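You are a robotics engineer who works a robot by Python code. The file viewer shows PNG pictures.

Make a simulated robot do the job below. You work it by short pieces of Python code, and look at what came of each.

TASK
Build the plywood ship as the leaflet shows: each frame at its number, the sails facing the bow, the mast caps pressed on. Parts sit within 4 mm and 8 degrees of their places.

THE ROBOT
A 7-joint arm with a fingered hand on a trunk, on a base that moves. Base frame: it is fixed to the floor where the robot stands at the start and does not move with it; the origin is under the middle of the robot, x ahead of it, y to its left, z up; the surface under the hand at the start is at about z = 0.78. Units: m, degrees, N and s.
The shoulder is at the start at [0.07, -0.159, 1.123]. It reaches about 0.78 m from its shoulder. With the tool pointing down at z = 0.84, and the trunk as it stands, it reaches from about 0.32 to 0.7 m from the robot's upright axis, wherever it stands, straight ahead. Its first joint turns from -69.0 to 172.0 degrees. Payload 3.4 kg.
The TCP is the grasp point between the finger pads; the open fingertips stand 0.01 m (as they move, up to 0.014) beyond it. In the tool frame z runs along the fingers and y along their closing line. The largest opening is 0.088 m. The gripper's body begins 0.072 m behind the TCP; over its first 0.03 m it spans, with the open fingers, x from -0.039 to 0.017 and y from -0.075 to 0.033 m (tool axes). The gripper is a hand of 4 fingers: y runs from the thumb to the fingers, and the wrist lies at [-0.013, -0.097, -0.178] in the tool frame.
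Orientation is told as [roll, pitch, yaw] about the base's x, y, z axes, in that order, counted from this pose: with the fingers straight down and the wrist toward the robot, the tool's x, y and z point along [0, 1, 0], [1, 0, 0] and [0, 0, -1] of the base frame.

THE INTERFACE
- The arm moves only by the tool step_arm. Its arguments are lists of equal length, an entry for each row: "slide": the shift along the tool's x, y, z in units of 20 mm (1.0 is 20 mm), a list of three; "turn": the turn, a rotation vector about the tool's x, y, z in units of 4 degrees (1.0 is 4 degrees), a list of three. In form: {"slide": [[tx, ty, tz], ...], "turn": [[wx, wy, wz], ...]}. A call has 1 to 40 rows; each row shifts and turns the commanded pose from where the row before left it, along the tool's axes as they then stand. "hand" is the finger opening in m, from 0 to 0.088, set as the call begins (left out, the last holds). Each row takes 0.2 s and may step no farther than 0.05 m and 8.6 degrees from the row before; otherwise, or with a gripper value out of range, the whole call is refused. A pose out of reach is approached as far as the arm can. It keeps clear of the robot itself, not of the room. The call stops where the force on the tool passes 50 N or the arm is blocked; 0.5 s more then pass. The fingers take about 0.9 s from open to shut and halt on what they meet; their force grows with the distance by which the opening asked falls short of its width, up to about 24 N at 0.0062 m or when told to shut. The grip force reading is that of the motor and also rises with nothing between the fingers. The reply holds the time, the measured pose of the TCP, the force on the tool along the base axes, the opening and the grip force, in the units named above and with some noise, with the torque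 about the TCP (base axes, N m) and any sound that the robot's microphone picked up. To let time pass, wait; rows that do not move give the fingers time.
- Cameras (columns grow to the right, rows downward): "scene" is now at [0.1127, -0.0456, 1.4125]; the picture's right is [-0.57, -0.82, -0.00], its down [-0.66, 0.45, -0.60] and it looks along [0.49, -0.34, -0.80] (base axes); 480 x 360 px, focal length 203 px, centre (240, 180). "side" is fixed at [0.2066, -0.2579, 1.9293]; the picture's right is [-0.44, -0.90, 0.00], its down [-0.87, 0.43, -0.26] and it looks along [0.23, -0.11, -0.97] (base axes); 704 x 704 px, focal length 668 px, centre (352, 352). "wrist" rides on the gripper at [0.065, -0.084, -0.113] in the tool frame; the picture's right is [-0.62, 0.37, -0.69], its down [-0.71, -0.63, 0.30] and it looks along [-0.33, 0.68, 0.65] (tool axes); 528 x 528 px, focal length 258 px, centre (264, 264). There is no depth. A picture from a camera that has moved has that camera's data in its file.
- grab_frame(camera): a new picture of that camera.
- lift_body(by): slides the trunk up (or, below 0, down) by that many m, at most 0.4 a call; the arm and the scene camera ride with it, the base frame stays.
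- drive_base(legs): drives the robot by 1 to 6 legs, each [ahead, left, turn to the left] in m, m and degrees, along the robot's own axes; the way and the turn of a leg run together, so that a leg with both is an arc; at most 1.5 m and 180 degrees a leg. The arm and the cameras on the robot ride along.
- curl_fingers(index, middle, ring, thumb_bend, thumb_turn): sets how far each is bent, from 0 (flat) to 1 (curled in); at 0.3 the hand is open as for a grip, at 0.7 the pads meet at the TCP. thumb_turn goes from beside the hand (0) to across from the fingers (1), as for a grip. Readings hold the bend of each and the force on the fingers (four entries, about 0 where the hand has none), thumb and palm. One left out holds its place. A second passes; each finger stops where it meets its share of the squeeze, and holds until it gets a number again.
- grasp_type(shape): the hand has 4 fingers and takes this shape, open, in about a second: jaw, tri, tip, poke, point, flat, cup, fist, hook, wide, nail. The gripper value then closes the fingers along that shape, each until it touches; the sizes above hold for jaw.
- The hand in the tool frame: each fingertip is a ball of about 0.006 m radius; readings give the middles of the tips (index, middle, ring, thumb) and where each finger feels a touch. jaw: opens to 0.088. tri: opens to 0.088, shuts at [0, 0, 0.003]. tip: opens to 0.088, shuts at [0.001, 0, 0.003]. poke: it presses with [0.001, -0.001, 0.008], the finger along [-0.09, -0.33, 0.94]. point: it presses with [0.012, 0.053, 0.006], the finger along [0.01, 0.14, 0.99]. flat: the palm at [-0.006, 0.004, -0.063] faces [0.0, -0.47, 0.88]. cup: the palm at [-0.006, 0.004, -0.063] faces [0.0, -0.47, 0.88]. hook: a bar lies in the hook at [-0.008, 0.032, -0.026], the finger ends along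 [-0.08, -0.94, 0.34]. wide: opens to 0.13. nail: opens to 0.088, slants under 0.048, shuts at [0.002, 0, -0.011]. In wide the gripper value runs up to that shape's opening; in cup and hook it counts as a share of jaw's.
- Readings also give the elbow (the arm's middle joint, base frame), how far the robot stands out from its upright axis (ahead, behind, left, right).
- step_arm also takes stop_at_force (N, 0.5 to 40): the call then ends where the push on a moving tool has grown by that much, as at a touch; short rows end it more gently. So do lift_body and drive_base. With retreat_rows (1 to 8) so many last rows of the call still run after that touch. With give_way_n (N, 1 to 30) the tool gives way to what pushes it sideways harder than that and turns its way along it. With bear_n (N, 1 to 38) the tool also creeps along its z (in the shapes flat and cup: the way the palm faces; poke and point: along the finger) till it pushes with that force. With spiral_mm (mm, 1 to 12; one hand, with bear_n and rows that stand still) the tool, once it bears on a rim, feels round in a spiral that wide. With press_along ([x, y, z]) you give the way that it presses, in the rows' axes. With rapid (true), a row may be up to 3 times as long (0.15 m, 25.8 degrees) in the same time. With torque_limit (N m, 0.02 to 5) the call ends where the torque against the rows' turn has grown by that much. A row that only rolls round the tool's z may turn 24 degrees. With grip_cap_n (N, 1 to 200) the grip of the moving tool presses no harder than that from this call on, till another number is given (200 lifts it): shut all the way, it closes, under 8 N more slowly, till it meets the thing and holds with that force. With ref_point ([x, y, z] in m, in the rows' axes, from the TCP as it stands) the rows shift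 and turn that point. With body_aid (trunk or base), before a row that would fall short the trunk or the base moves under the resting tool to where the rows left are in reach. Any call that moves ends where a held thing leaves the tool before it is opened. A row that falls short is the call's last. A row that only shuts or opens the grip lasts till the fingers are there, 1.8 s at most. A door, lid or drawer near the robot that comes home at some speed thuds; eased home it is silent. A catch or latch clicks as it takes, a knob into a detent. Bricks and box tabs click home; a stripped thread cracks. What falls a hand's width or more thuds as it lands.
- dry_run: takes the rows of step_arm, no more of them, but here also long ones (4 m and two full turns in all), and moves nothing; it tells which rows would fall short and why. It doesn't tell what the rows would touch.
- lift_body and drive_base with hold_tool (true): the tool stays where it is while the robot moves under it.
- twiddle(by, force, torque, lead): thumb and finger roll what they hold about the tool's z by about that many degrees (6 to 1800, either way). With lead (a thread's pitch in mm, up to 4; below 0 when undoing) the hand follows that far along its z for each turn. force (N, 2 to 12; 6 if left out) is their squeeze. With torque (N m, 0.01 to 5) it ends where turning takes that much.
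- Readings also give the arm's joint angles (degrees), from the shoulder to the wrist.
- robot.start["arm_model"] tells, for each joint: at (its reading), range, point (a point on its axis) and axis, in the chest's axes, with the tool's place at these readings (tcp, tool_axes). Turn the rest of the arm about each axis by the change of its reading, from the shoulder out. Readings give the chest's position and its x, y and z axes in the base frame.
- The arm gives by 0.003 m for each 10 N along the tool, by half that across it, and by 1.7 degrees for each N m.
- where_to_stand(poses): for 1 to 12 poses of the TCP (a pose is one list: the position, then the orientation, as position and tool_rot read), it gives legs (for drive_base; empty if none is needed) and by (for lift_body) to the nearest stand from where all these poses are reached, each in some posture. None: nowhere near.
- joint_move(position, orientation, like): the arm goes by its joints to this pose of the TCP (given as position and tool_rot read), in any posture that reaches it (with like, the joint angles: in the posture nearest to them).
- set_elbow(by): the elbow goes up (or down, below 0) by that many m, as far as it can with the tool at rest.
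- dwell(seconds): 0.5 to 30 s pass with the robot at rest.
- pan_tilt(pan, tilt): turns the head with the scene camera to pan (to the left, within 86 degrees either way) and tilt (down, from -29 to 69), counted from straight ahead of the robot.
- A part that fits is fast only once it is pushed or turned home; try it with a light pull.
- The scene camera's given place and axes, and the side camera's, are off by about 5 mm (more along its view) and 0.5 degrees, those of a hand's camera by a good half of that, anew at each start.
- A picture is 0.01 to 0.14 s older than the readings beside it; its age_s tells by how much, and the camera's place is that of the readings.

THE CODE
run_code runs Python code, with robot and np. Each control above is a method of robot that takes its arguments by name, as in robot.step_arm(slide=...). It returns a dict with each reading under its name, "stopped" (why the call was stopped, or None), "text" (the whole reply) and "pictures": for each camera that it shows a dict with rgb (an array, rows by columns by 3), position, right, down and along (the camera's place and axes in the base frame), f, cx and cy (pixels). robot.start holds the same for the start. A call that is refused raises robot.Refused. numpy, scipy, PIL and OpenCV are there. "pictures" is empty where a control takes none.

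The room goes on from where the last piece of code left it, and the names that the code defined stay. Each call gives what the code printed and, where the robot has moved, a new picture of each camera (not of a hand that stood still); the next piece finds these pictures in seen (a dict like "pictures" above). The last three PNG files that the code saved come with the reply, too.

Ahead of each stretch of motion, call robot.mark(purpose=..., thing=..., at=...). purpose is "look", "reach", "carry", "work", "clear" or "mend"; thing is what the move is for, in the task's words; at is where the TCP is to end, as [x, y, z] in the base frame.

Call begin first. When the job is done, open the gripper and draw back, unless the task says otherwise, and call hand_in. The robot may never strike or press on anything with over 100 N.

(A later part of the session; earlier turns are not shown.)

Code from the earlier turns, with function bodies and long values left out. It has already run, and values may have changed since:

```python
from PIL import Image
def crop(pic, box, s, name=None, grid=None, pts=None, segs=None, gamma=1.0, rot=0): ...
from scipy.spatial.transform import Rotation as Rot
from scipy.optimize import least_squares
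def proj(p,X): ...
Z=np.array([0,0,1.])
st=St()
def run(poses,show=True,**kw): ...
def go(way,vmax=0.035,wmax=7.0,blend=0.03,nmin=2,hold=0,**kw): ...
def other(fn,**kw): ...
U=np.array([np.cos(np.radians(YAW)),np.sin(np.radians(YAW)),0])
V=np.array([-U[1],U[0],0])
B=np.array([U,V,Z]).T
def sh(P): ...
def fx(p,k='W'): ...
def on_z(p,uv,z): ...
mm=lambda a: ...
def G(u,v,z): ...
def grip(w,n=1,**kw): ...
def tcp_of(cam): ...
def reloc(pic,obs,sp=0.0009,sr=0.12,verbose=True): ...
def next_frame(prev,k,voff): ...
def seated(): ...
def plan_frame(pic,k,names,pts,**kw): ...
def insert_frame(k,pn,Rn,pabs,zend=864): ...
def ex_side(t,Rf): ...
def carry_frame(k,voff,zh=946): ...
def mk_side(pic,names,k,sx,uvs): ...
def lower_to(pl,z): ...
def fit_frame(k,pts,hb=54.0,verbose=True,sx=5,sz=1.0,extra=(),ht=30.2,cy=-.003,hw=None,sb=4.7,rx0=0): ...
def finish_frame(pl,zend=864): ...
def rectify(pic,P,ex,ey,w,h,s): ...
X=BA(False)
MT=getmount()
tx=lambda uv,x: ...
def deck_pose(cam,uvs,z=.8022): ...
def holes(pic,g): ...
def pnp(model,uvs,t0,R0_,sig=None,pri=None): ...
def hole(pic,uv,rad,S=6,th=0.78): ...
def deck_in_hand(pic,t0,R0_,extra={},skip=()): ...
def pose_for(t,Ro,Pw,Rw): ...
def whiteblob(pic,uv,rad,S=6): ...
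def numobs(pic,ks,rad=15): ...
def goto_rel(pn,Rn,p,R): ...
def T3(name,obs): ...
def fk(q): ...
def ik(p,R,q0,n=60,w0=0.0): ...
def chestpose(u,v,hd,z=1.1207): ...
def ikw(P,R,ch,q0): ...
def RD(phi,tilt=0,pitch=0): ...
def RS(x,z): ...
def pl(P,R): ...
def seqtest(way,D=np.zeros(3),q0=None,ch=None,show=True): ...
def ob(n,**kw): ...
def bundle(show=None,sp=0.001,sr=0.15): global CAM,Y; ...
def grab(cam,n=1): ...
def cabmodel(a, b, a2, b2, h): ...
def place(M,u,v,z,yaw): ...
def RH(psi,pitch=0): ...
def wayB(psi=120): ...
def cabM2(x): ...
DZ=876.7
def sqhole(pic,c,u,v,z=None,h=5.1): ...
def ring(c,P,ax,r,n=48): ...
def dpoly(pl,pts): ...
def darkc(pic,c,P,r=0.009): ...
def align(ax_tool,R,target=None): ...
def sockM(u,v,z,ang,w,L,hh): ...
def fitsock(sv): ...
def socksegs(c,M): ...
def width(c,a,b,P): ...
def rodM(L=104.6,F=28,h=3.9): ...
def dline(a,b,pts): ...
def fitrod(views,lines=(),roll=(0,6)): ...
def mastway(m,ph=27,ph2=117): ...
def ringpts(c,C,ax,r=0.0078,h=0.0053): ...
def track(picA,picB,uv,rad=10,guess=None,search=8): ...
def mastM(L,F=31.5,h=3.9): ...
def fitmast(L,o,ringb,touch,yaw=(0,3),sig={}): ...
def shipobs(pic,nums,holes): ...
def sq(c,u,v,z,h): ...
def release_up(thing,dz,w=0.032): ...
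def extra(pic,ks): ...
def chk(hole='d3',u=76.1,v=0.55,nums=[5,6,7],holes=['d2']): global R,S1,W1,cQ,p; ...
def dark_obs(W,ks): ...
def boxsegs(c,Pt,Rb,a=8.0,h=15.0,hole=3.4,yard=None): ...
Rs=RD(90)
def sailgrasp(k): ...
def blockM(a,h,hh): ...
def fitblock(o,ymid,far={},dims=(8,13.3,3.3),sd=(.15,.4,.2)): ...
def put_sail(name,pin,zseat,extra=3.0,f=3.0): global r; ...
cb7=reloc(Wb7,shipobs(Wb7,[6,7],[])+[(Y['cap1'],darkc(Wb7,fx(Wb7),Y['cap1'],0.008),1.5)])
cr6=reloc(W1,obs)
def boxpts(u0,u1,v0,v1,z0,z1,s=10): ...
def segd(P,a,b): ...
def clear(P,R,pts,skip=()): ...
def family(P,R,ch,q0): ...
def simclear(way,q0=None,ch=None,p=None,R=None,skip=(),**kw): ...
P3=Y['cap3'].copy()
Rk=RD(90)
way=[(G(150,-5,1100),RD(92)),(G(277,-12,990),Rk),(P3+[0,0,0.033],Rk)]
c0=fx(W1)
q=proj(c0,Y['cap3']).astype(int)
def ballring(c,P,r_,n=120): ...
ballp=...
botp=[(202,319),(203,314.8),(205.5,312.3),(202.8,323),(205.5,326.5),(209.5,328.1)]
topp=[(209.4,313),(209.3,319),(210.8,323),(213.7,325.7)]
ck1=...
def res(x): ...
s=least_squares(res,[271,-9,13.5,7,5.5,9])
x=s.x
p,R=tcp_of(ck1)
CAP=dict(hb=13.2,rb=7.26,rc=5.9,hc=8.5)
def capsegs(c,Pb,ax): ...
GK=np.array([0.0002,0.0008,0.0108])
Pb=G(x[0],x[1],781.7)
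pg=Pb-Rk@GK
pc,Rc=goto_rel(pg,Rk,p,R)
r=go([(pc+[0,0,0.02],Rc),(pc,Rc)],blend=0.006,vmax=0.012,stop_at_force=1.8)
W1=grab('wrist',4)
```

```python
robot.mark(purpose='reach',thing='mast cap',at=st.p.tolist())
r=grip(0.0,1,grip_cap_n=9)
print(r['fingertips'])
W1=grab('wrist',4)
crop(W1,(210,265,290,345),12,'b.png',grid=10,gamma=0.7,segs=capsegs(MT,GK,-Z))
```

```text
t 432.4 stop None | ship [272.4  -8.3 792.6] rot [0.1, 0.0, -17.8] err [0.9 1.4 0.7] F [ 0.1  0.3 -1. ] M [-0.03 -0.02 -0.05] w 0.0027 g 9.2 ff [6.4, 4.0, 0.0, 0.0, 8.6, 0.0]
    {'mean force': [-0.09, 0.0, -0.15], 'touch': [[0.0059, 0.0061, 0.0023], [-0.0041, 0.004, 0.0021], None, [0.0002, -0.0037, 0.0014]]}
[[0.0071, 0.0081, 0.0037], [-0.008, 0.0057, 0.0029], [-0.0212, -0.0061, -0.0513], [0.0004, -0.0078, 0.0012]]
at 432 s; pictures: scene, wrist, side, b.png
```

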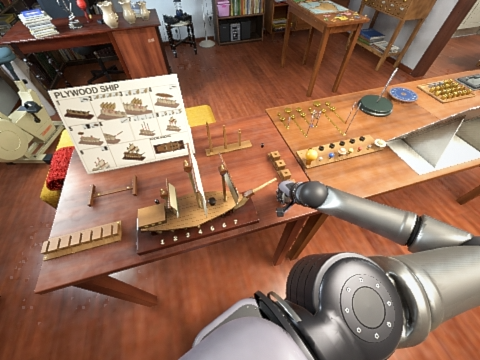

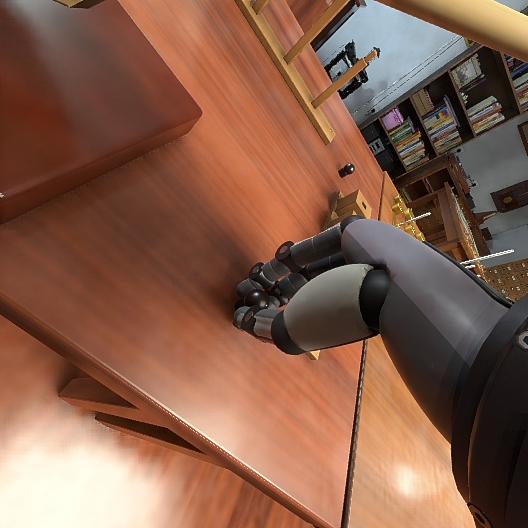

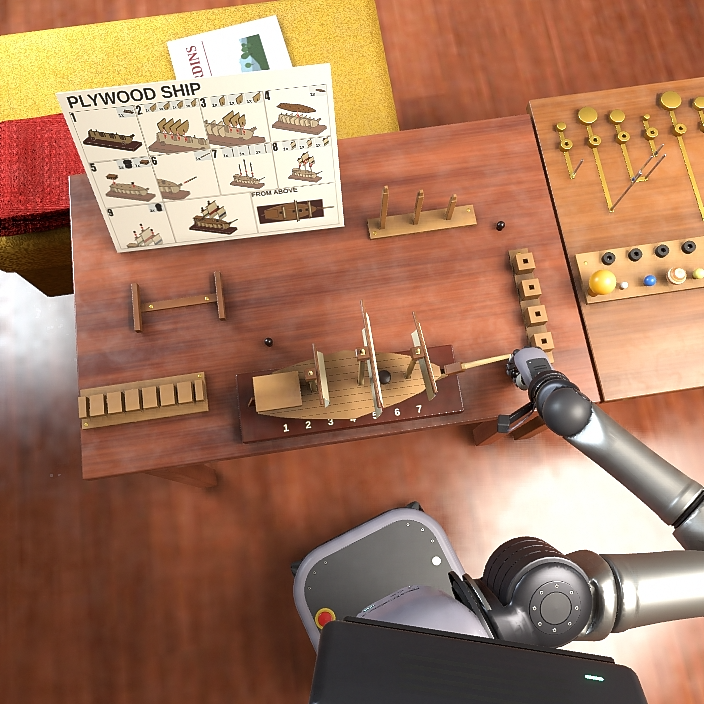

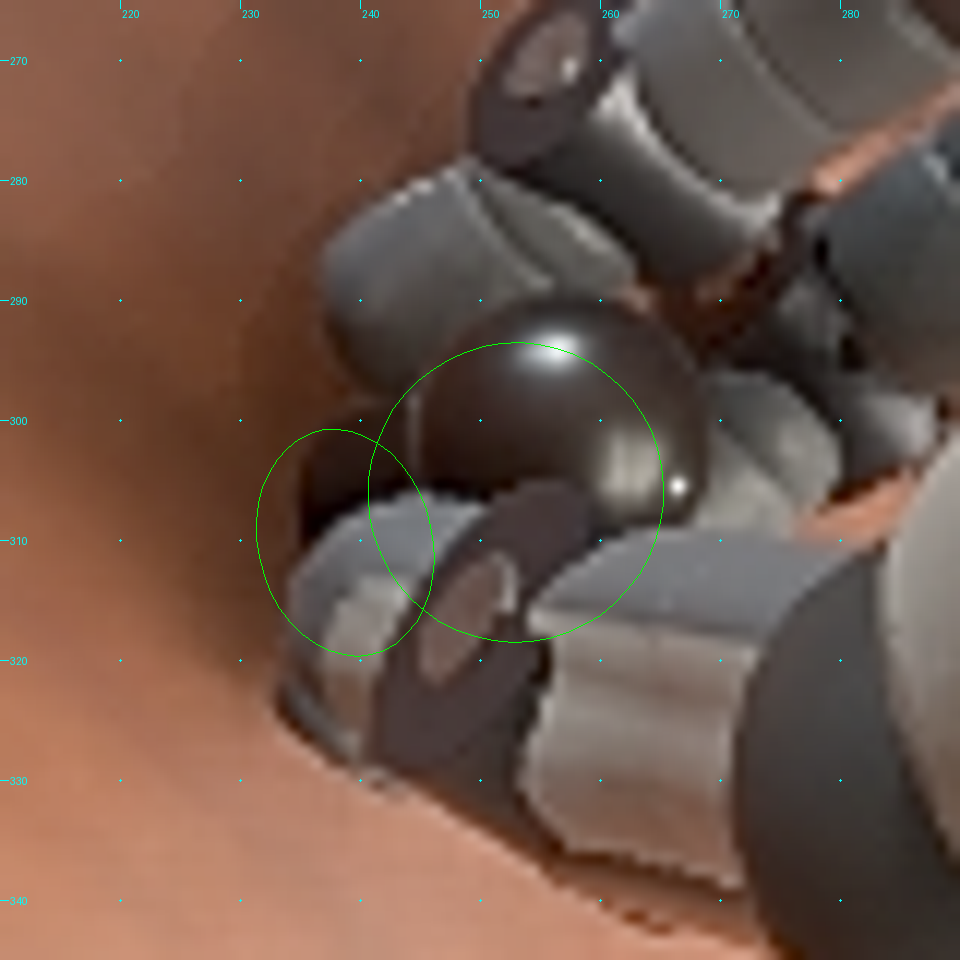

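```python
Wk2=W1
ph=G(78,-1.5,1065)
robot.mark(purpose='carry',thing='mast cap',at=ph.tolist())
way=[(G(277,-12,1000),Rk),(G(170,-5,1082),Rs),(G(82,-1.5,1080),Rs),(ph,Rs)]
r=go(way,blend=[0.06,0.04,0.012],hold=3)
print(r['fingertips'])
W1=grab('wrist',5); c0=fx(W1)
crop(W1,(0,0,528,528),2,'a.png',grid=50,pts=[proj(c0,Y[k]) for k in('gpin','rpin','bpin','cap1')])
crop(W1,(200,275,280,345),14,'b.png',grid=5,gamma=0.6,pts=[proj(c0,Y['bpin'])])
```

```text
t 436.1 stop None | ship [  77.1   -1.8 1065.1] rot [0.1, -0.1, -18.2] err [-0.9 -0.3  0.1] F [0.5 0.6 0.3] M [-0.03  0.    0.01] w 0.0021 g 8.8 ff [7.5, 3.3, 0.1, 0.1, 7.4, 0.0]
    {'mean force': [-0.59, 0.2, -0.28], 'touch': [[0.0047, 0.0048, 0.0026], [-0.0039, 0.0035, 0.0029], None, [0.0003, -0.0055, 0.0026]]}
[[0.0085, 0.0071, 0.004], [-0.0075, 0.0057, 0.0017], [-0.0213, -0.0027, -0.0552], [-0.0003, -0.0075, 0.0016]]
at 436 s; pictures: scene, wrist, side, a.png, b.png
```

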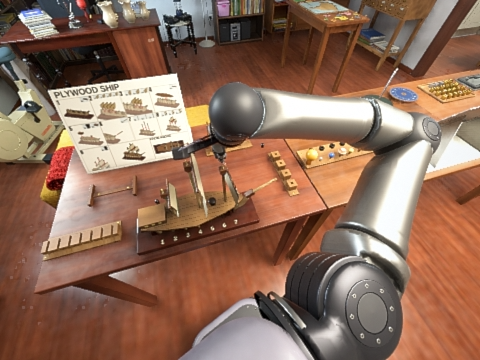

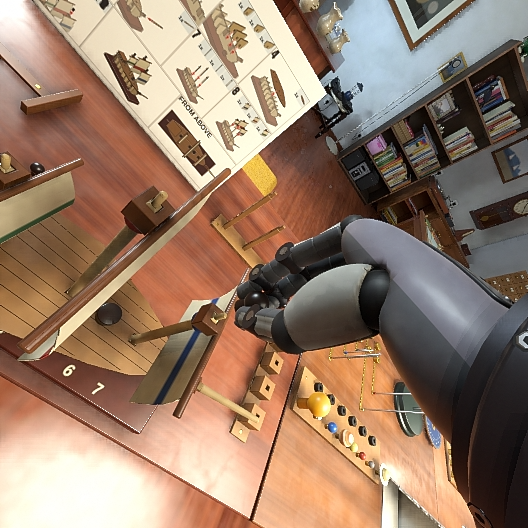

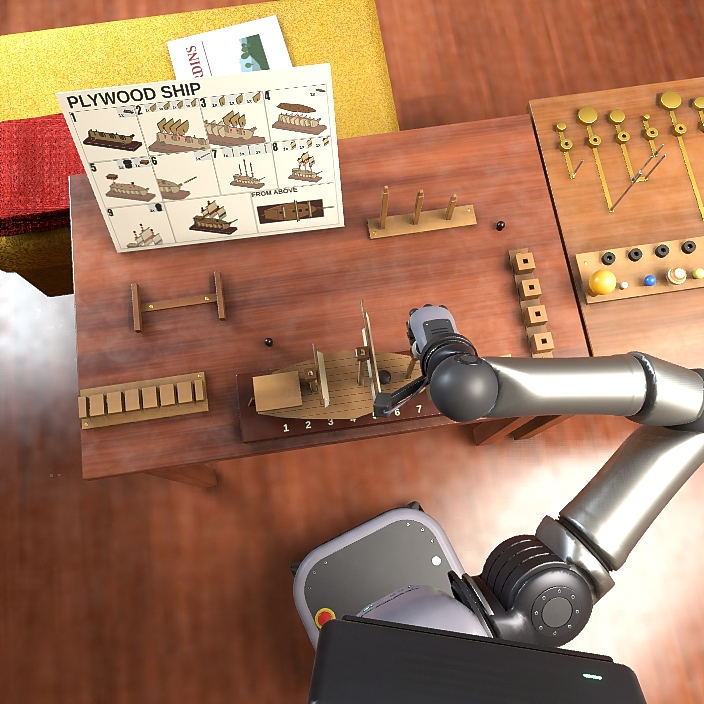

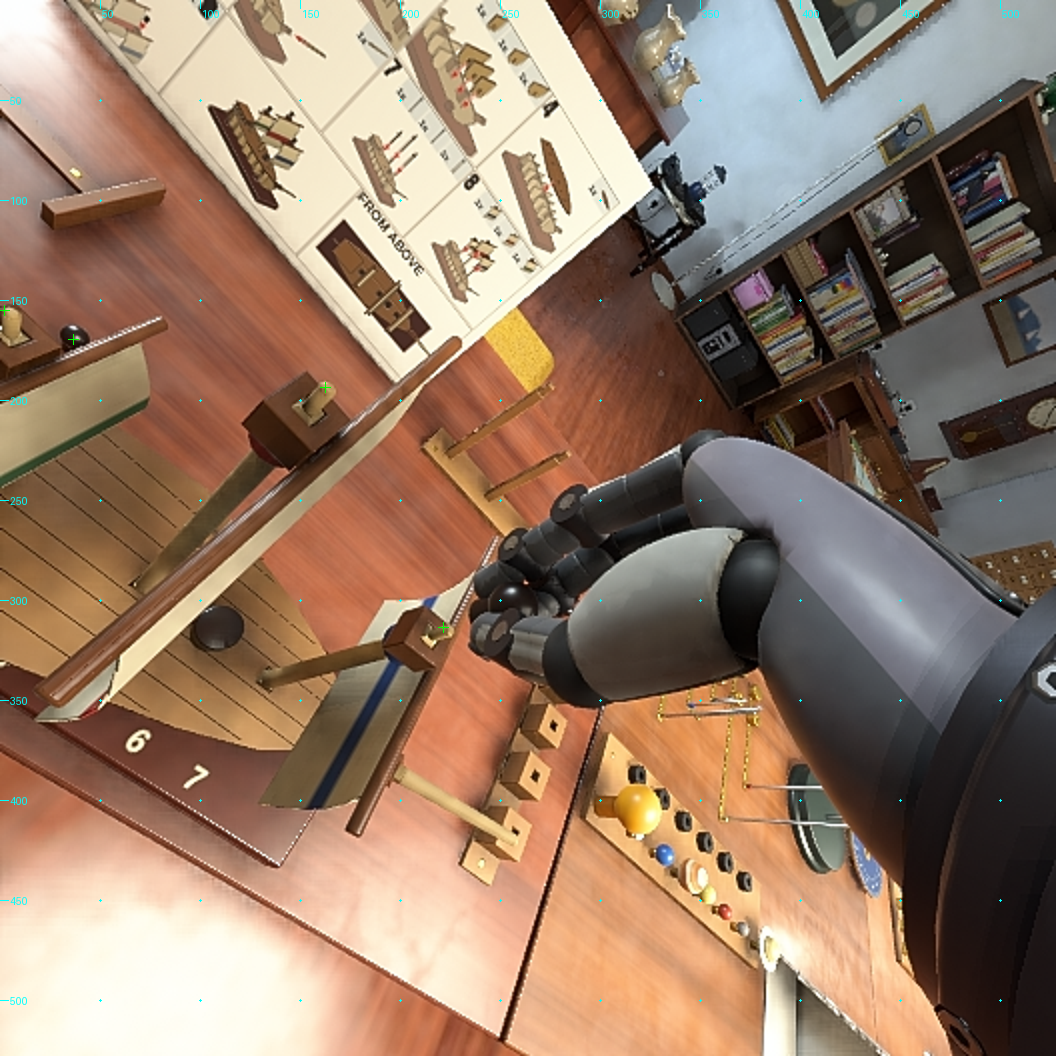

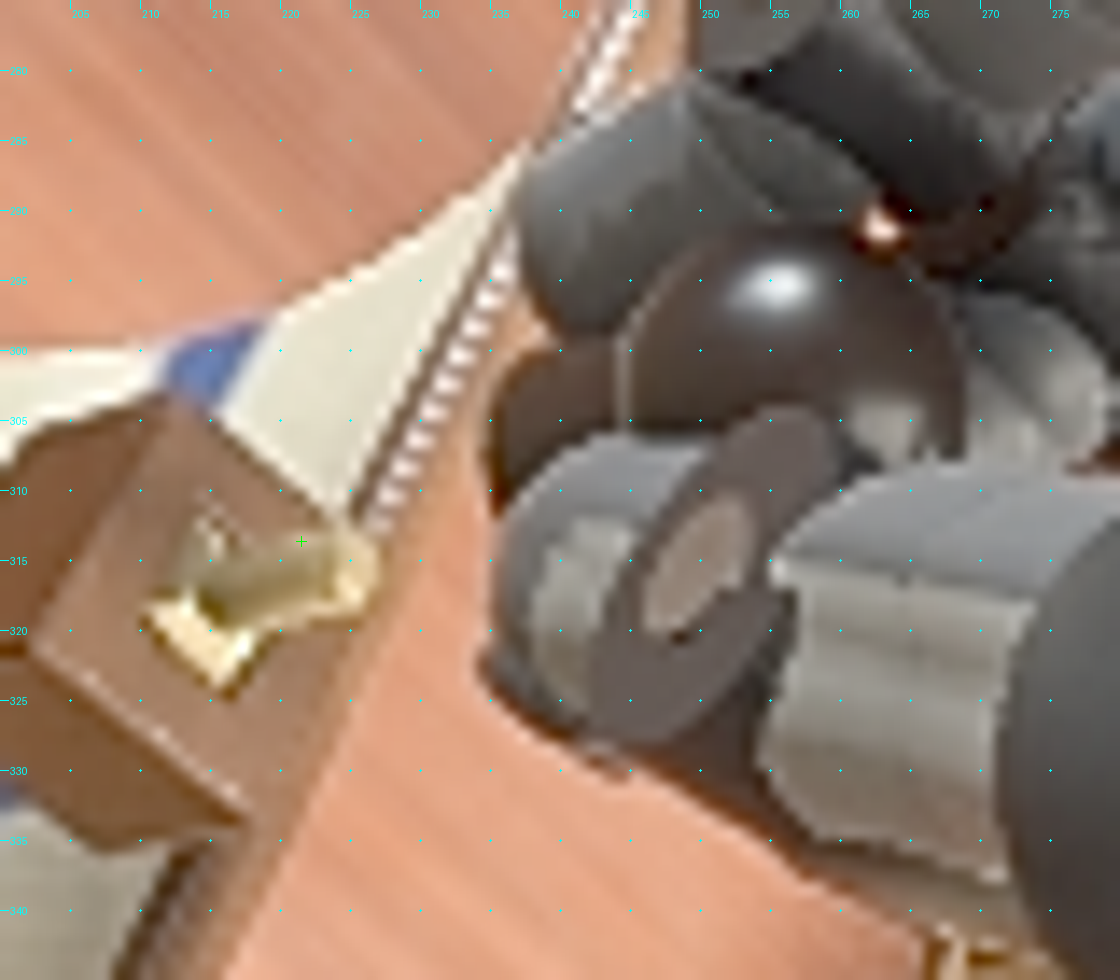

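```python
def circum(P):
    P=np.array(P)[:,:2]; A=2*(P[1:]-P[0]); b=(P[1:]**2).sum(1)-(P[0]**2).sum(); c=np.linalg.solve(A,b); return c,np.linalg.norm(P[0]-c)
for r_,_,_ in st.log[-2:]:
    print(circum(np.array(r_['fingertips'])[[0,1,3]]*1000),circum(np.array([r_['touch'][i] for i in(0,1,3)])*1000))
def fitcap(ballp,botp,topp,prior,sp=0.6):
    def parts(x):
        ax=np.array([np.sin(np.radians(x[3])),np.sin(np.radians(x[4])),-1.]); ax/=np.linalg.norm(ax); return x[:3]/1000,ax
    def res(x):
        t,ax=parts(x); mid=(t+ax*0.006)*1000
        e=[dpoly(ballring(MT,t+ax*CAP['hb']/1000,CAP['rb']/1000),ballp)/.35,dpoly(ring(MT,t,ax,CAP['rc']/1000,120),botp)/.3]
        if topp: e.append(dpoly(ring(MT,t+ax*CAP['hc']/1000,ax,CAP['rc']/1000,120),topp)/.5)
        return np.concatenate(e+[(mid[:2]-prior)/sp,x[3:]/5])
    s=least_squares(res,[0.5,1,8.5,0,0]); t,ax=parts(s.x)
    print('foot',s.x[:3].round(2),'tilt',s.x[3:].round(1),'sd',np.sqrt(np.diag(np.linalg.inv(s.jac.T@s.jac))).round(2),'max',np.abs(s.fun).max().round(1)); return t,ax
CAP['hb']=13.0; CAP['rc']=5.94
Wk3=W1
tk,ak=fitcap([(256.5,291.2),(251,292.4),(247,295.6),(263.5,293),(267.5,298),(269,304)],[(234.5,305.5),(235.3,302.8),(237.5,300.5),(234.8,309),(235.5,311)],[(244.3,299.5),(244.2,304)],(0.8,1.0))
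obs=shipobs(W1,[6,7],[])+[(Y['cap1'],np.array([37.3,168.3]),2.0),(Y['hole0'],darkc(W1,c0,Y['hole0'],0.009),3)]
ck3=reloc(W1,obs); p,R=tcp_of(ck3); print(mm(sh(p)),'cap foot',mm(sh(p+R@tk)),'axis',(B.T@R@ak).round(3))
print('pin',mm(on_z(ck3,(225.3,315.5),1.038)))
T3('bpin now',[(ck3,(225.3,315.5)),(cr6,(257.3,381.2)),(cb7,(225.3,315.3))])
T3('bpin now',[(ck3,(225.3,315.5)),(cr6,(257.3,381.2))])
crop(W1,(200,275,280,345),14,'b.png',grid=5,gamma=0.6,segs=capsegs(MT,tk,ak))
```

```text
(array([0.3984, 1.5623]), np.float64(9.362321019931336)) (array([1.5218, 2.0888]), np.float64(5.9378244339933035))
(array([0.9092, 1.7232]), np.float64(9.30214067361895)) (array([0.9822, 0.2984]), np.float64(5.838367200207287))
foot [0.56 0.89 7.27] tilt [0.8 1.8] sd [0.32 0.45 0.65 0.96 1.85] max 0.9
reloc shift [-0.  -0.6 -0.2] [-0.05 -0.05 -0.01] res [[-0.0, 0.0], [-0.1, 0.1], [0.4, 0.9], [0.3, -1.2]]
[  77.5   -1.3 1065.3] cap foot [  76.9   -0.4 1058. ] axis [-0.012  0.03   0.999]
pin [  78.8    0.2 1038. ]
bpin now [  77.8   -0.6 1039.3] [[-0.4, -0.4], [-0.0, 0.1], [0.4, 0.4]]
bpin now [  78.6   -0.  1038.3] [[-0.0, 0.0], [0.0, -0.0]]
at 436 s; pictures: b.png
```

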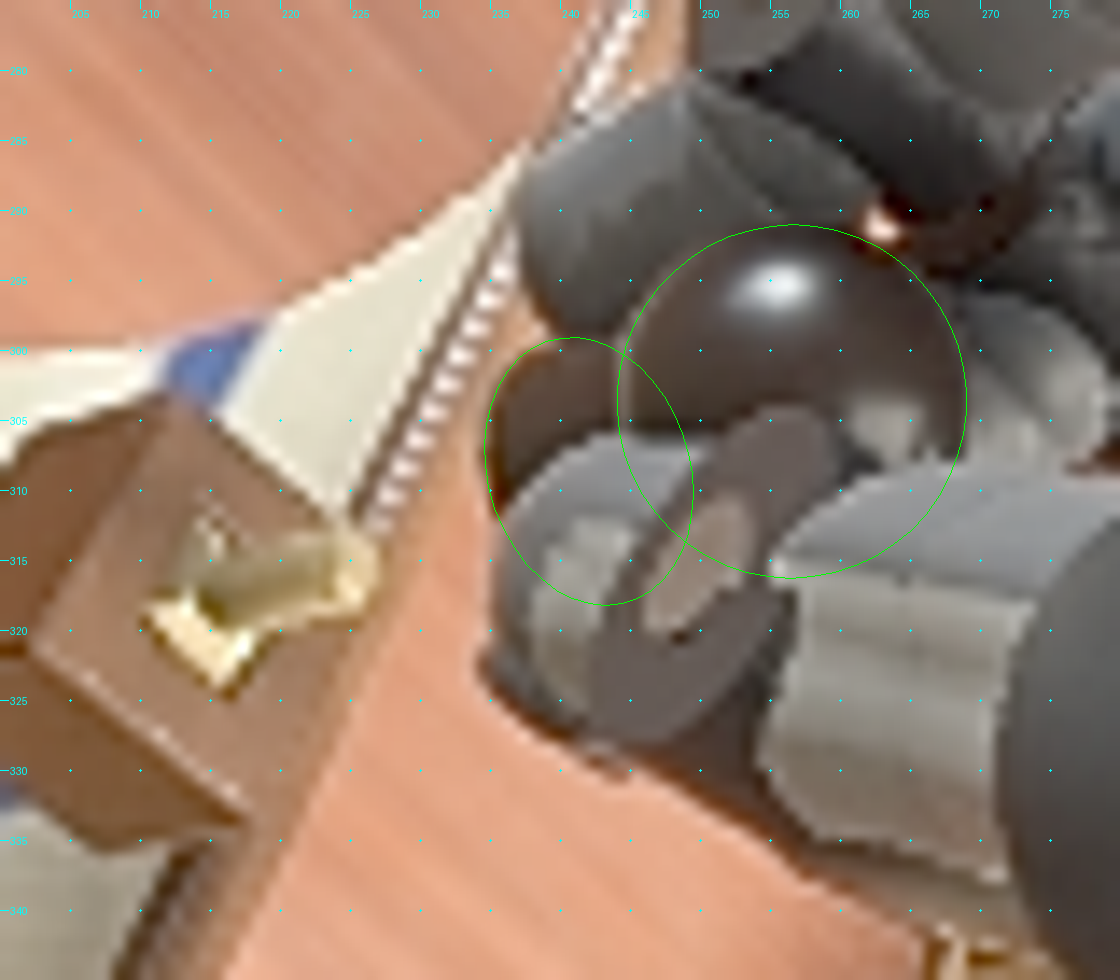

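```python
def put_cap(pin,onto=9.5,f=2.0,level=True):
    global r
    ft=p+R@tk
    a=R@ak; rv=np.cross(a,Z)*(0.7 if level else 0); Rn=Rot.from_rotvec(rv).as_matrix()@R
    pn=np.r_[pin[:2],ft[2]]-Rn@tk
    pc,Rc=goto_rel(pn,Rn,p,R); gap=(ft[2]-pin[2])*1000
    print('shift',mm(B.T@(pc-st.p)),'gap',round(gap,1))
    ds=list(np.linspace(0,gap-2,5)[1:])+list(gap+np.arange(0,onto+0.1,onto/5))
    p0,R0_=st.p.copy(),st.R.copy(); rv=Rot.from_matrix(R0_.T@Rc).as_rotvec(); rows=[]
    for i,d in enumerate(ds):
        s_=min(1,(i+1)/3); rows.append((p0+(pc-p0)*s_-[0,0,d/1000],R0_@Rot.from_rotvec(rv*s_).as_matrix()))
    robot.mark(purpose='carry',thing='mast cap',at=rows[-1][0].tolist())
    r=run(rows,stop_at_force=f)
put_cap(G(78.7,0.1,1038.2))
print(r['fingertips'],r.get('sound'))
W1=grab('wrist',5)
cQ=reloc(W1,shipobs(W1,[6,7],[])); p,R=tcp_of(cQ); print(mm(sh(p)),'cap foot',mm(sh(p+R@tk)))
crop(W1,(200,275,280,345),14,'b.png',grid=5,gamma=0.6,segs=capsegs(MT,tk,ak)+boxsegs(cQ,G(78.5,0.1,1026),B,a=7.9,h=13.7,hole=3.1))
```

```text
shift [ 1.8  0.3 -0. ] gap 19.8
t 438.7 stop None | ship [  80.    -0.7 1037. ] rot [0.4, -1.2, -18.2] err [0.2 0.5 1.3] F [0.7 0.3 1.4] M [ 0.01 -0.02 -0.03] w 0.002 g 9.1 ff [8.7, 5.4, 0.0, 0.0, 7.8, 0.1]
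    {'touch': [[0.0057, 0.0056, 0.0027], [-0.0041, 0.0034, 0.0051], None, [0.0002, -0.0051, 0.0017]], 'heard': 'snap'}
[[0.0062, 0.0067, 0.0035], [-0.0067, 0.005, 0.0024], [-0.0213, -0.0027, -0.0552], [-0.0003, -0.0075, 0.0016]] None
reloc shift [-0.1 -0.3 -0.1] [-0.02 -0.04  0.  ] res [[0.0, 0.0], [-0.1, 0.0]]
[  79.7    0.3 1036.8] cap foot [  79.1    1.3 1029.6]
at 439 s; pictures: scene, wrist, side, b.png
```

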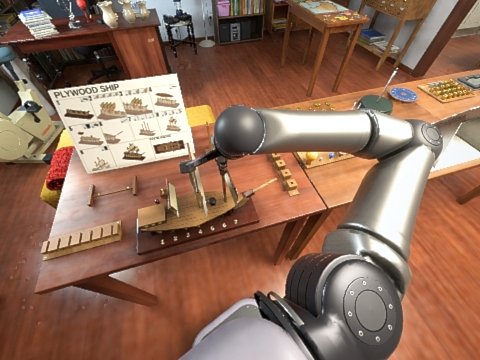

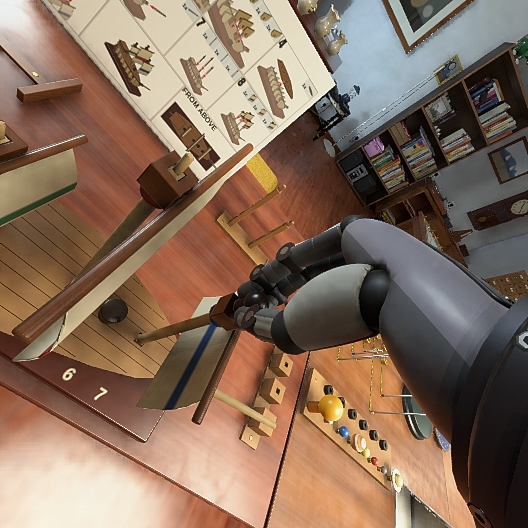

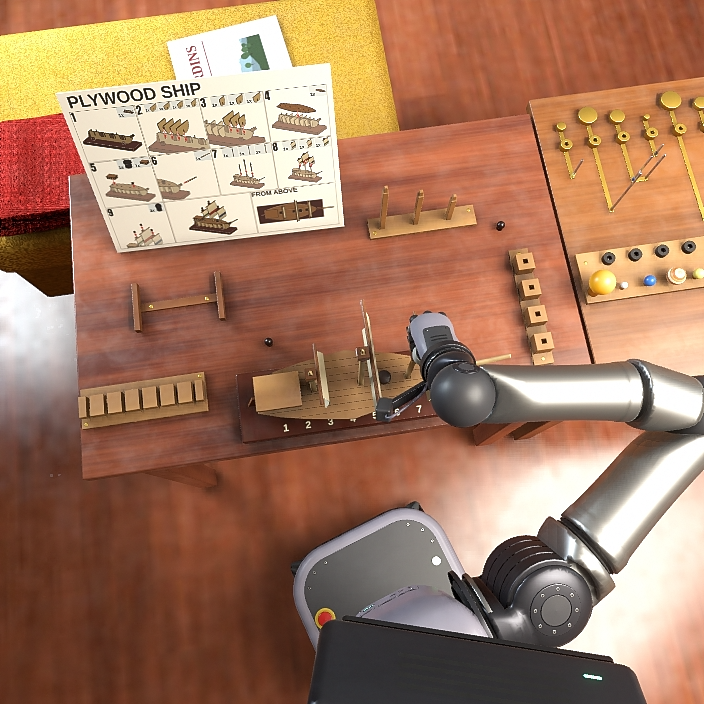

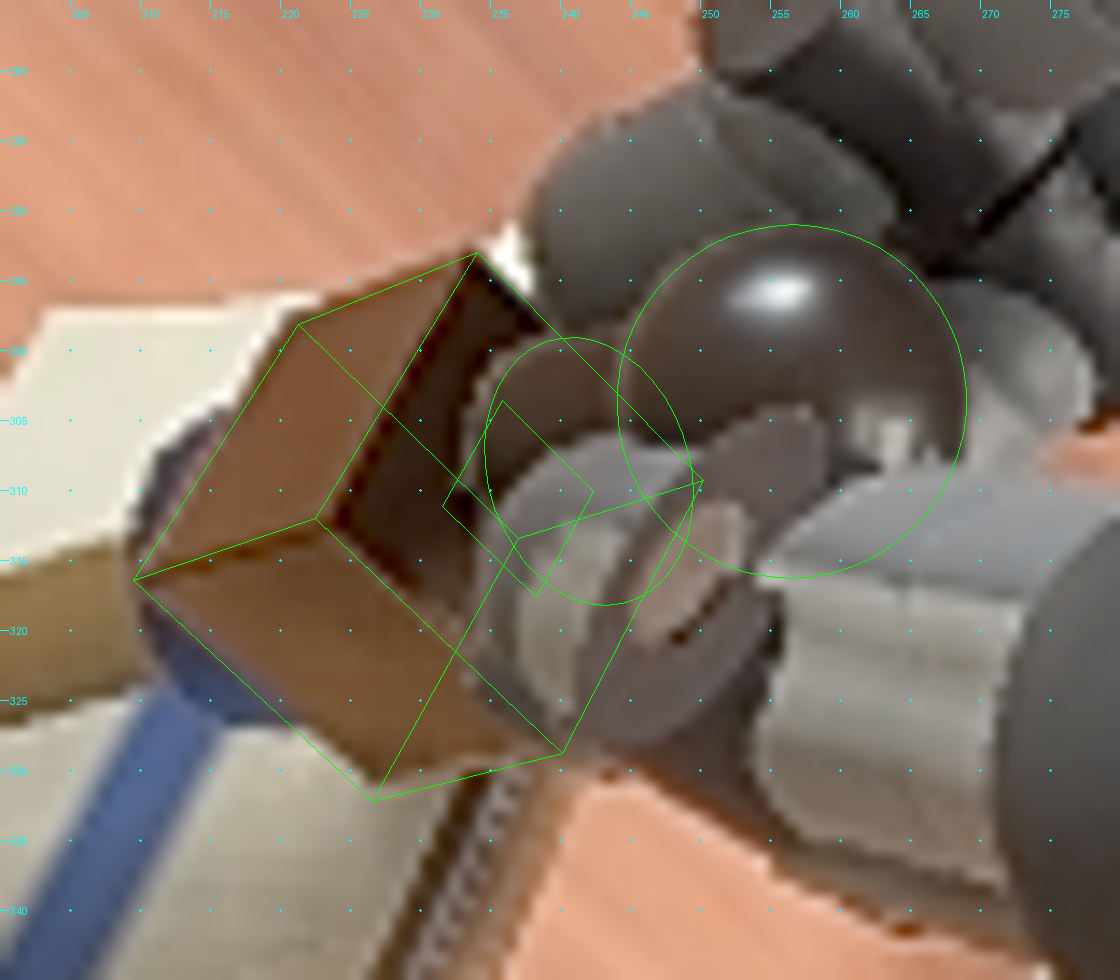

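```python
print([l for l in r['text'].split('\n') if 'heard' in l or 'force' in l])
Wk4=W1
p0=st.p.copy()
robot.mark(purpose='work',thing='mast cap',at=(p0-[0,0,0.002]).tolist())
r=run([(p0-[0,0,d/1000],st.R) for d in(0.8,1.6,2.4,3.2,3.2,3.2)],stop_at_force=7)
print(r['fingertips'])
W1=grab('wrist',5)
cQ=reloc(W1,shipobs(W1,[6,7],[])); p,R=tcp_of(cQ); print(mm(sh(p)),'cap foot',mm(sh(p+R@tk)))
crop(W1,(200,275,280,345),14,'b.png',grid=5,gamma=0.6,segs=capsegs(MT,tk,ak)+boxsegs(cQ,G(78.5,0.1,1026),B,a=7.9,h=13.7,hole=3.1))
```

```text
['contact_force: [0.1, -0.8, 1.4]', 'grasp_force: 9.1', 'finger forces: [8.7, 5.4, 0.0, 0.0, 7.8, 0.1]', 'heard: snap']
t 440.0 stop None | ship [  81.     0.1 1034.3] rot [0.6, -1.3, -18.2] err [1.2 1.3 1.8] F [0.2 0.1 6.3] M [0.05 0.02 0.  ] w 0.0022 g 9.1 ff [8.3, 4.3, 0.0, 0.1, 8.0, 0.1]
    {'mean force': [0.11, 0.2, 5.03], 'touch': [[0.0054, 0.0048, 0.0026], [-0.0039, 0.0044, 0.0052], None, [0.0002, -0.005, 0.0015]]}
[[0.0062, 0.0067, 0.0035], [-0.0067, 0.005, 0.0024], [-0.0213, -0.0027, -0.0552], [-0.0003, -0.0075, 0.0016]]
reloc shift [ 0.1 -0.3 -0. ] [-0.03 -0.01 -0.01] res [[-0.0, -0.0], [-0.0, 0.1]]
[  79.8   -0.1 1033.6] cap foot [  79.1    1.  1026.4]
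at 440 s; pictures: scene, wrist, side, b.png
```

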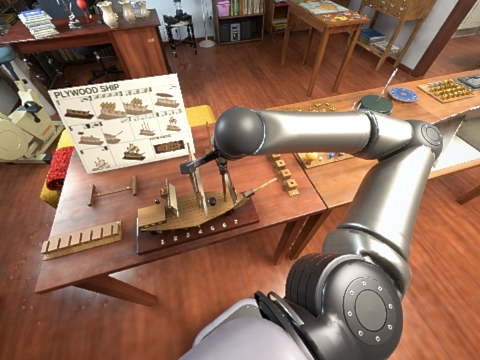

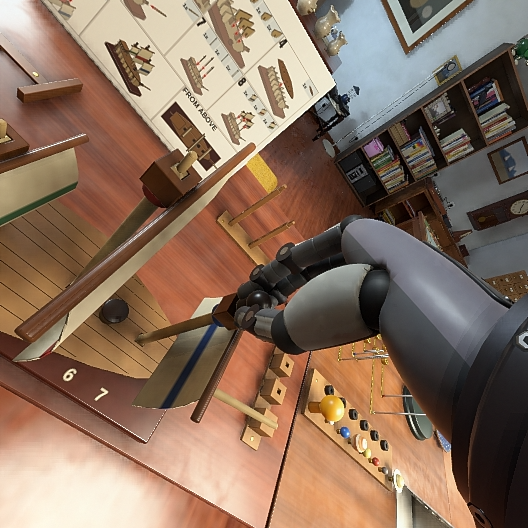

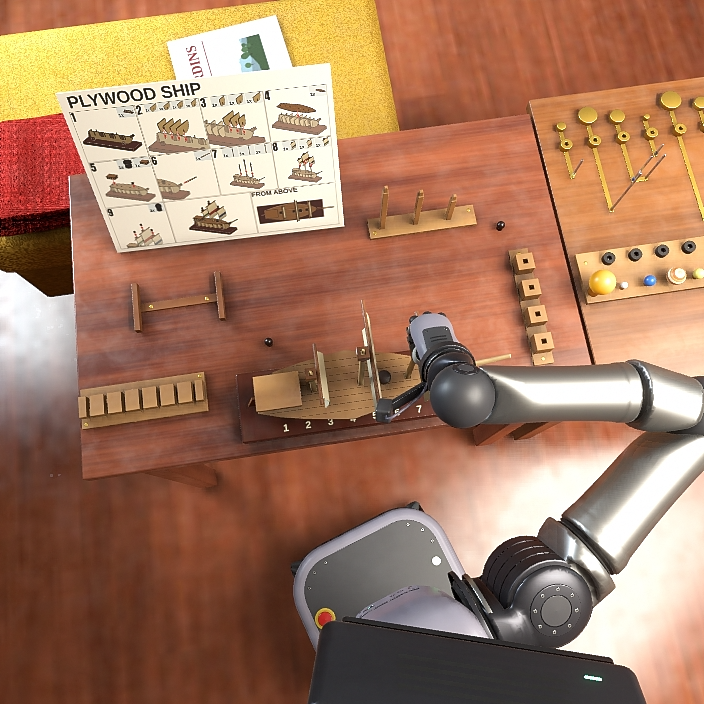

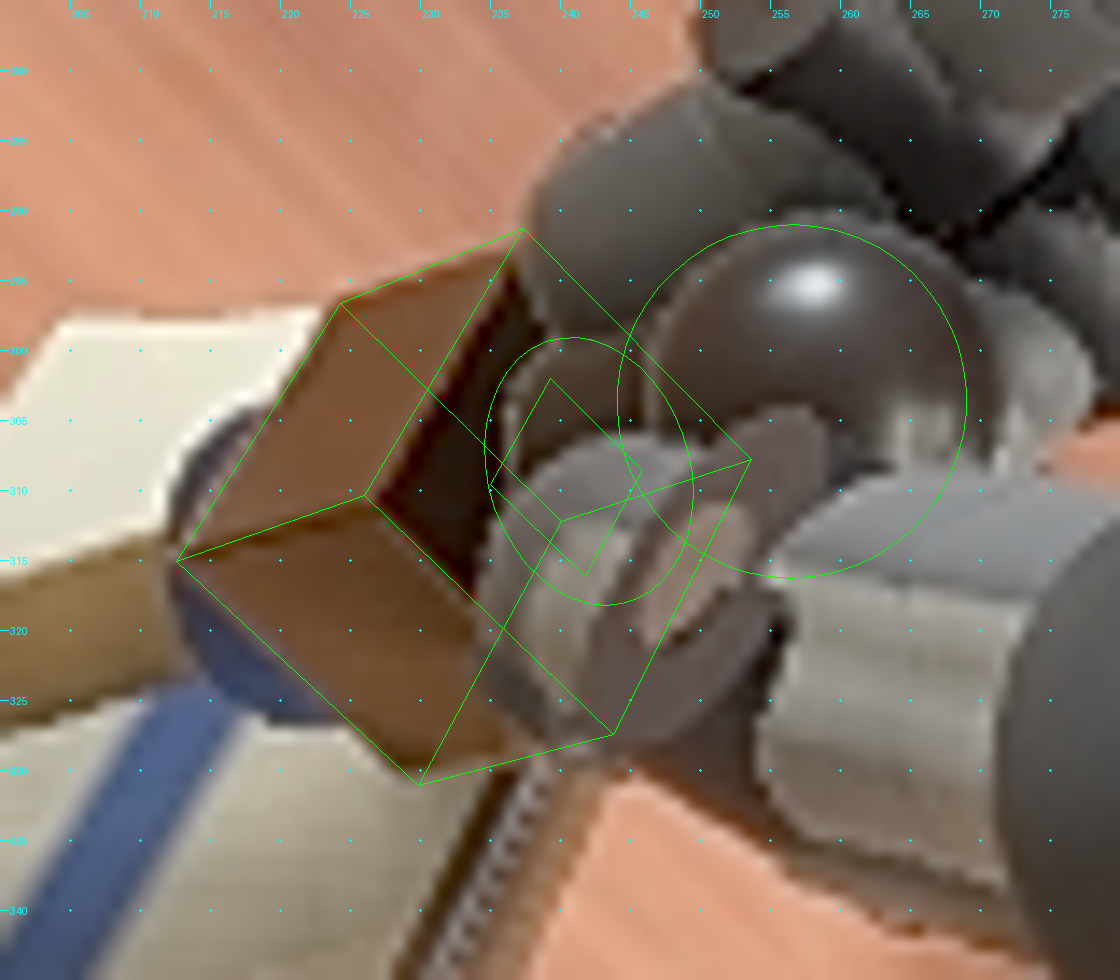

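```python
Wk5=W1; ck5=cQ
pc=st.p+[0,0,0.0068]-0.0022*U-0.0004*V
robot.mark(purpose='work',thing='mast cap',at=pc.tolist())
r=go([(st.p+[0,0,0.003],None),(pc,None)],vmax=0.003,blend=0.001,stop_at_force=None) if False else run([(st.p+[0,0,0.002],st.R),(st.p+[0,0,0.004]-0.0008*U,st.R),(pc,st.R),(pc,st.R),(pc,st.R)])
print(r['fingertips'])
W1=grab('wrist',5)
cQ=reloc(W1,shipobs(W1,[6,7],[])); p,R=tcp_of(cQ); print(mm(sh(p)),'cap foot',mm(sh(p+R@tk)))
crop(W1,(200,275,280,345),14,'b.png',grid=5,gamma=0.6,segs=capsegs(MT,tk,ak)+boxsegs(cQ,G(76.8,0.3,1026),B,a=7.9,h=13.7,hole=3.1))
q=proj(cQ,X['d3']).astype(int)
im=Image.new('RGB',(1200,600)); im.paste(crop(W1,(q[0]-15,q[1]-15,q[0]+15,q[1]+15),20,segs=[sq(cQ,76.1,0.55,DZ,5.1)]),(600,0))
q=proj(ck5,X['d3']).astype(int); im.paste(crop(Wk5,(q[0]-15,q[1]-15,q[0]+15,q[1]+15),20,segs=[sq(ck5,76.1,0.55,DZ,5.1)]),(0,0)); im.save('a.png')
```

```text
t 441.1 stop None | ship [  79.2    0.1 1039.3] rot [0.5, -1.3, -18.1] err [1.6 1.7 0. ] F [-0.9 -0.3 -1.1] M [ 0.01  0.01 -0.02] w 0.002 g 8.9 ff [8.6, 6.5, 0.0, 0.0, 7.4, 0.0]
    {'mean force': [0.24, 0.44, 0.05], 'touch': [[0.0049, 0.0052, 0.003], [-0.0038, 0.0043, 0.0068], None, [0.0004, -0.005, 0.0011]]}
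[[0.0062, 0.0067, 0.0035], [-0.0067, 0.005, 0.0024], [-0.0213, -0.0027, -0.0552], [-0.0003, -0.0075, 0.0016]]
reloc shift [-0.1  0.1 -0. ] [ 0.01 -0.01  0.01] res [[0.0, -0.1], [-0.1, 0.0]]
[  77.2   -0.5 1039.2] cap foot [  76.6    0.5 1031.9]
at 441 s; pictures: scene, wrist, side, b.png, a.png
```

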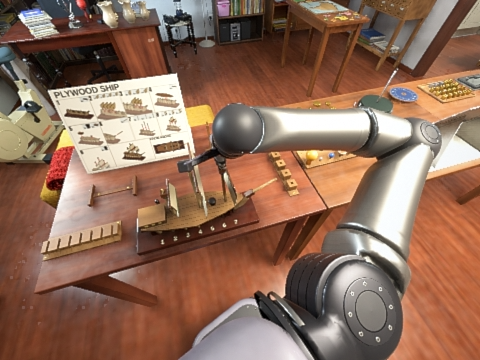

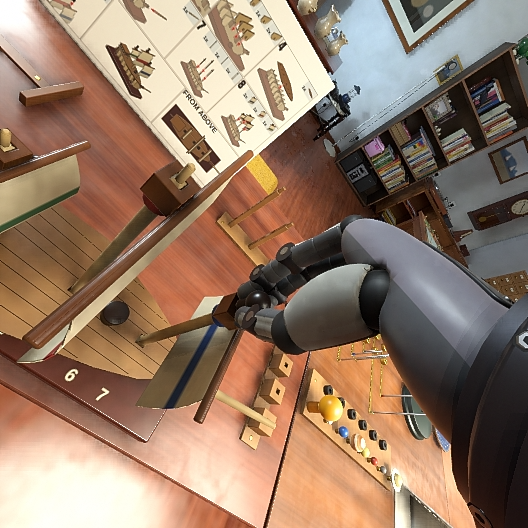

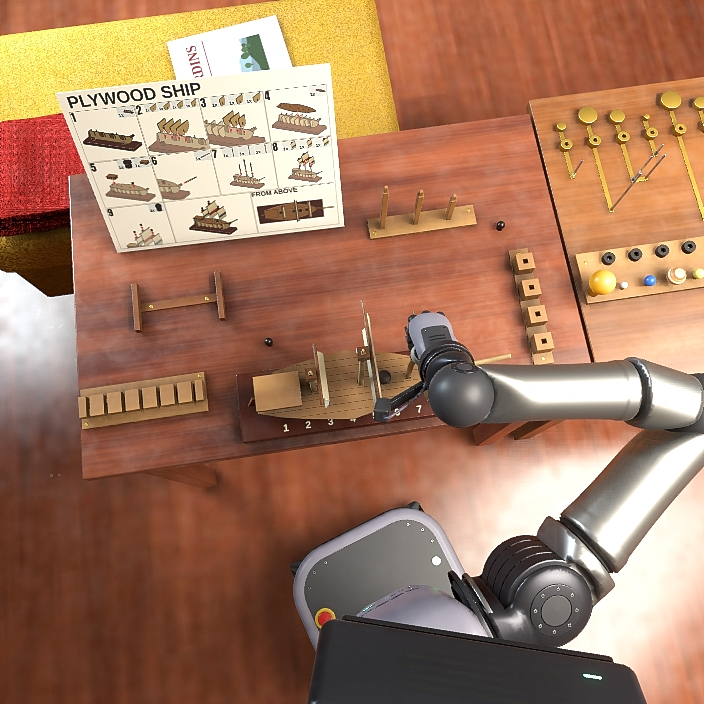

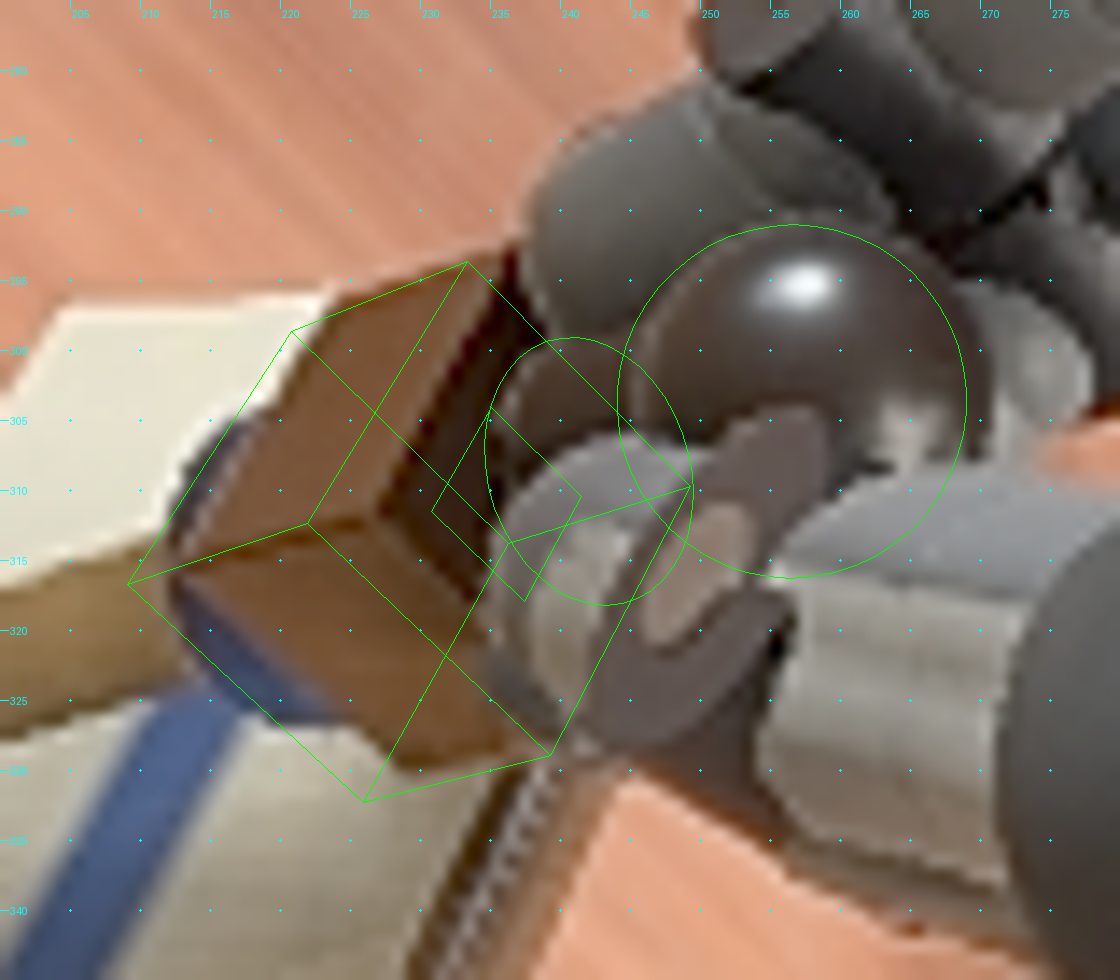

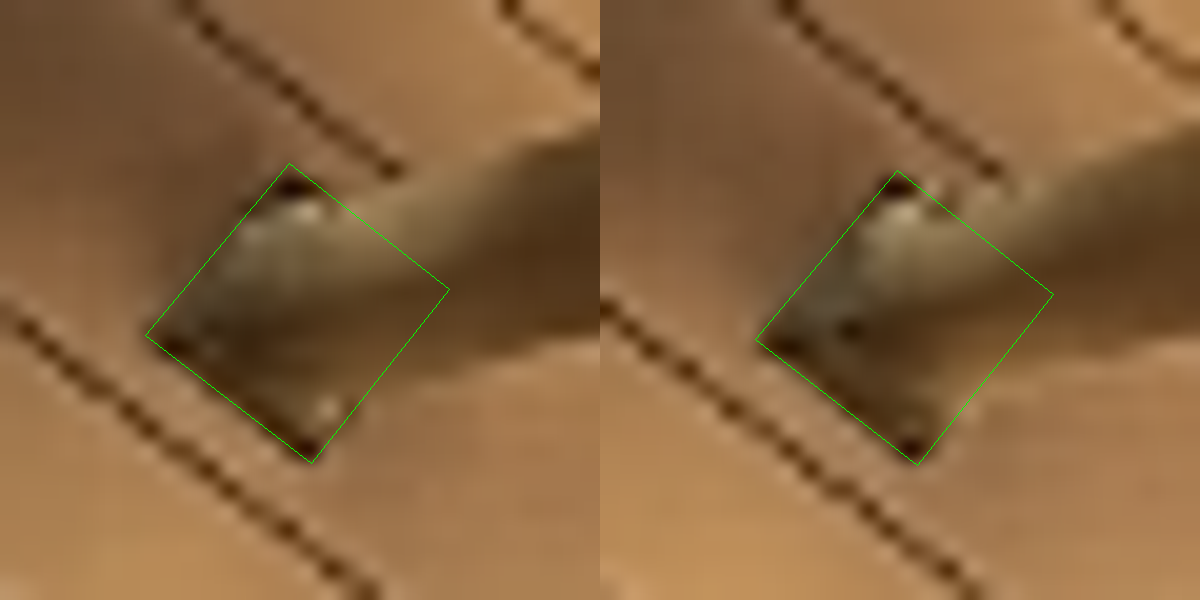

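```python
p0=st.p.copy()
robot.mark(purpose='work',thing='mast cap',at=(p0-[0,0,0.005]).tolist())
r=run([(p0-[0,0,d/1000],st.R) for d in(1.5,3,4.3,5.3,5.8)])
if r['contact_force'][2]>0.5 or True:
    r=release_up('mast cap',0.04,w=0.026)
W1=grab('wrist',5)
cQ=reloc(W1,shipobs(W1,[6,7],[])); p,R=tcp_of(cQ); print(mm(sh(p)))
Wk6,ck6=W1,cQ
crop(W1,(180,285,250,350),14,'b.png',grid=5,gamma=0.6,segs=capsegs(cQ,G(76.1,0.55,1029),Z)+boxsegs(cQ,G(76.1,0.55,1026),B,a=7.9,h=13.7,hole=0.1))
```

```text
t 442.7 stop None | ship [  78.6   -0.2 1034.3] rot [0.5, -1.4, -18.1] err [1.  1.5 0.8] F [ 0.1 -0.3  3.2] M [ 0.03 -0.02  0.02] w 0.0012 g 9.3 ff [7.1, 2.7, 0.1, 0.0, 6.8, 0.1]
    {'touch': [[0.0051, 0.0045, 0.0039], [-0.0047, 0.0044, 0.0055], None, [0.0012, -0.0048, 0.0025]]}
t 445.2 stop None | ship [  77.8   -1.4 1073.5] rot [0.4, -1.3, -18.1] err [0.2 0.2 0. ] F [-0.5  1.  -0.3] M [-0.   -0.02 -0.04] w 0.0267 g 0.1 ff [0.0, 0.1, 0.0, 0.0, 0.0, 0.0]
reloc shift [-0.6  0.4 -0. ] [ 0.06 -0.02  0.05] res [[-0.0, -0.1], [-0.1, -0.1]]
[  77.7   -1.2 1073.1]
at 445 s; pictures: scene, wrist, side, b.png
```

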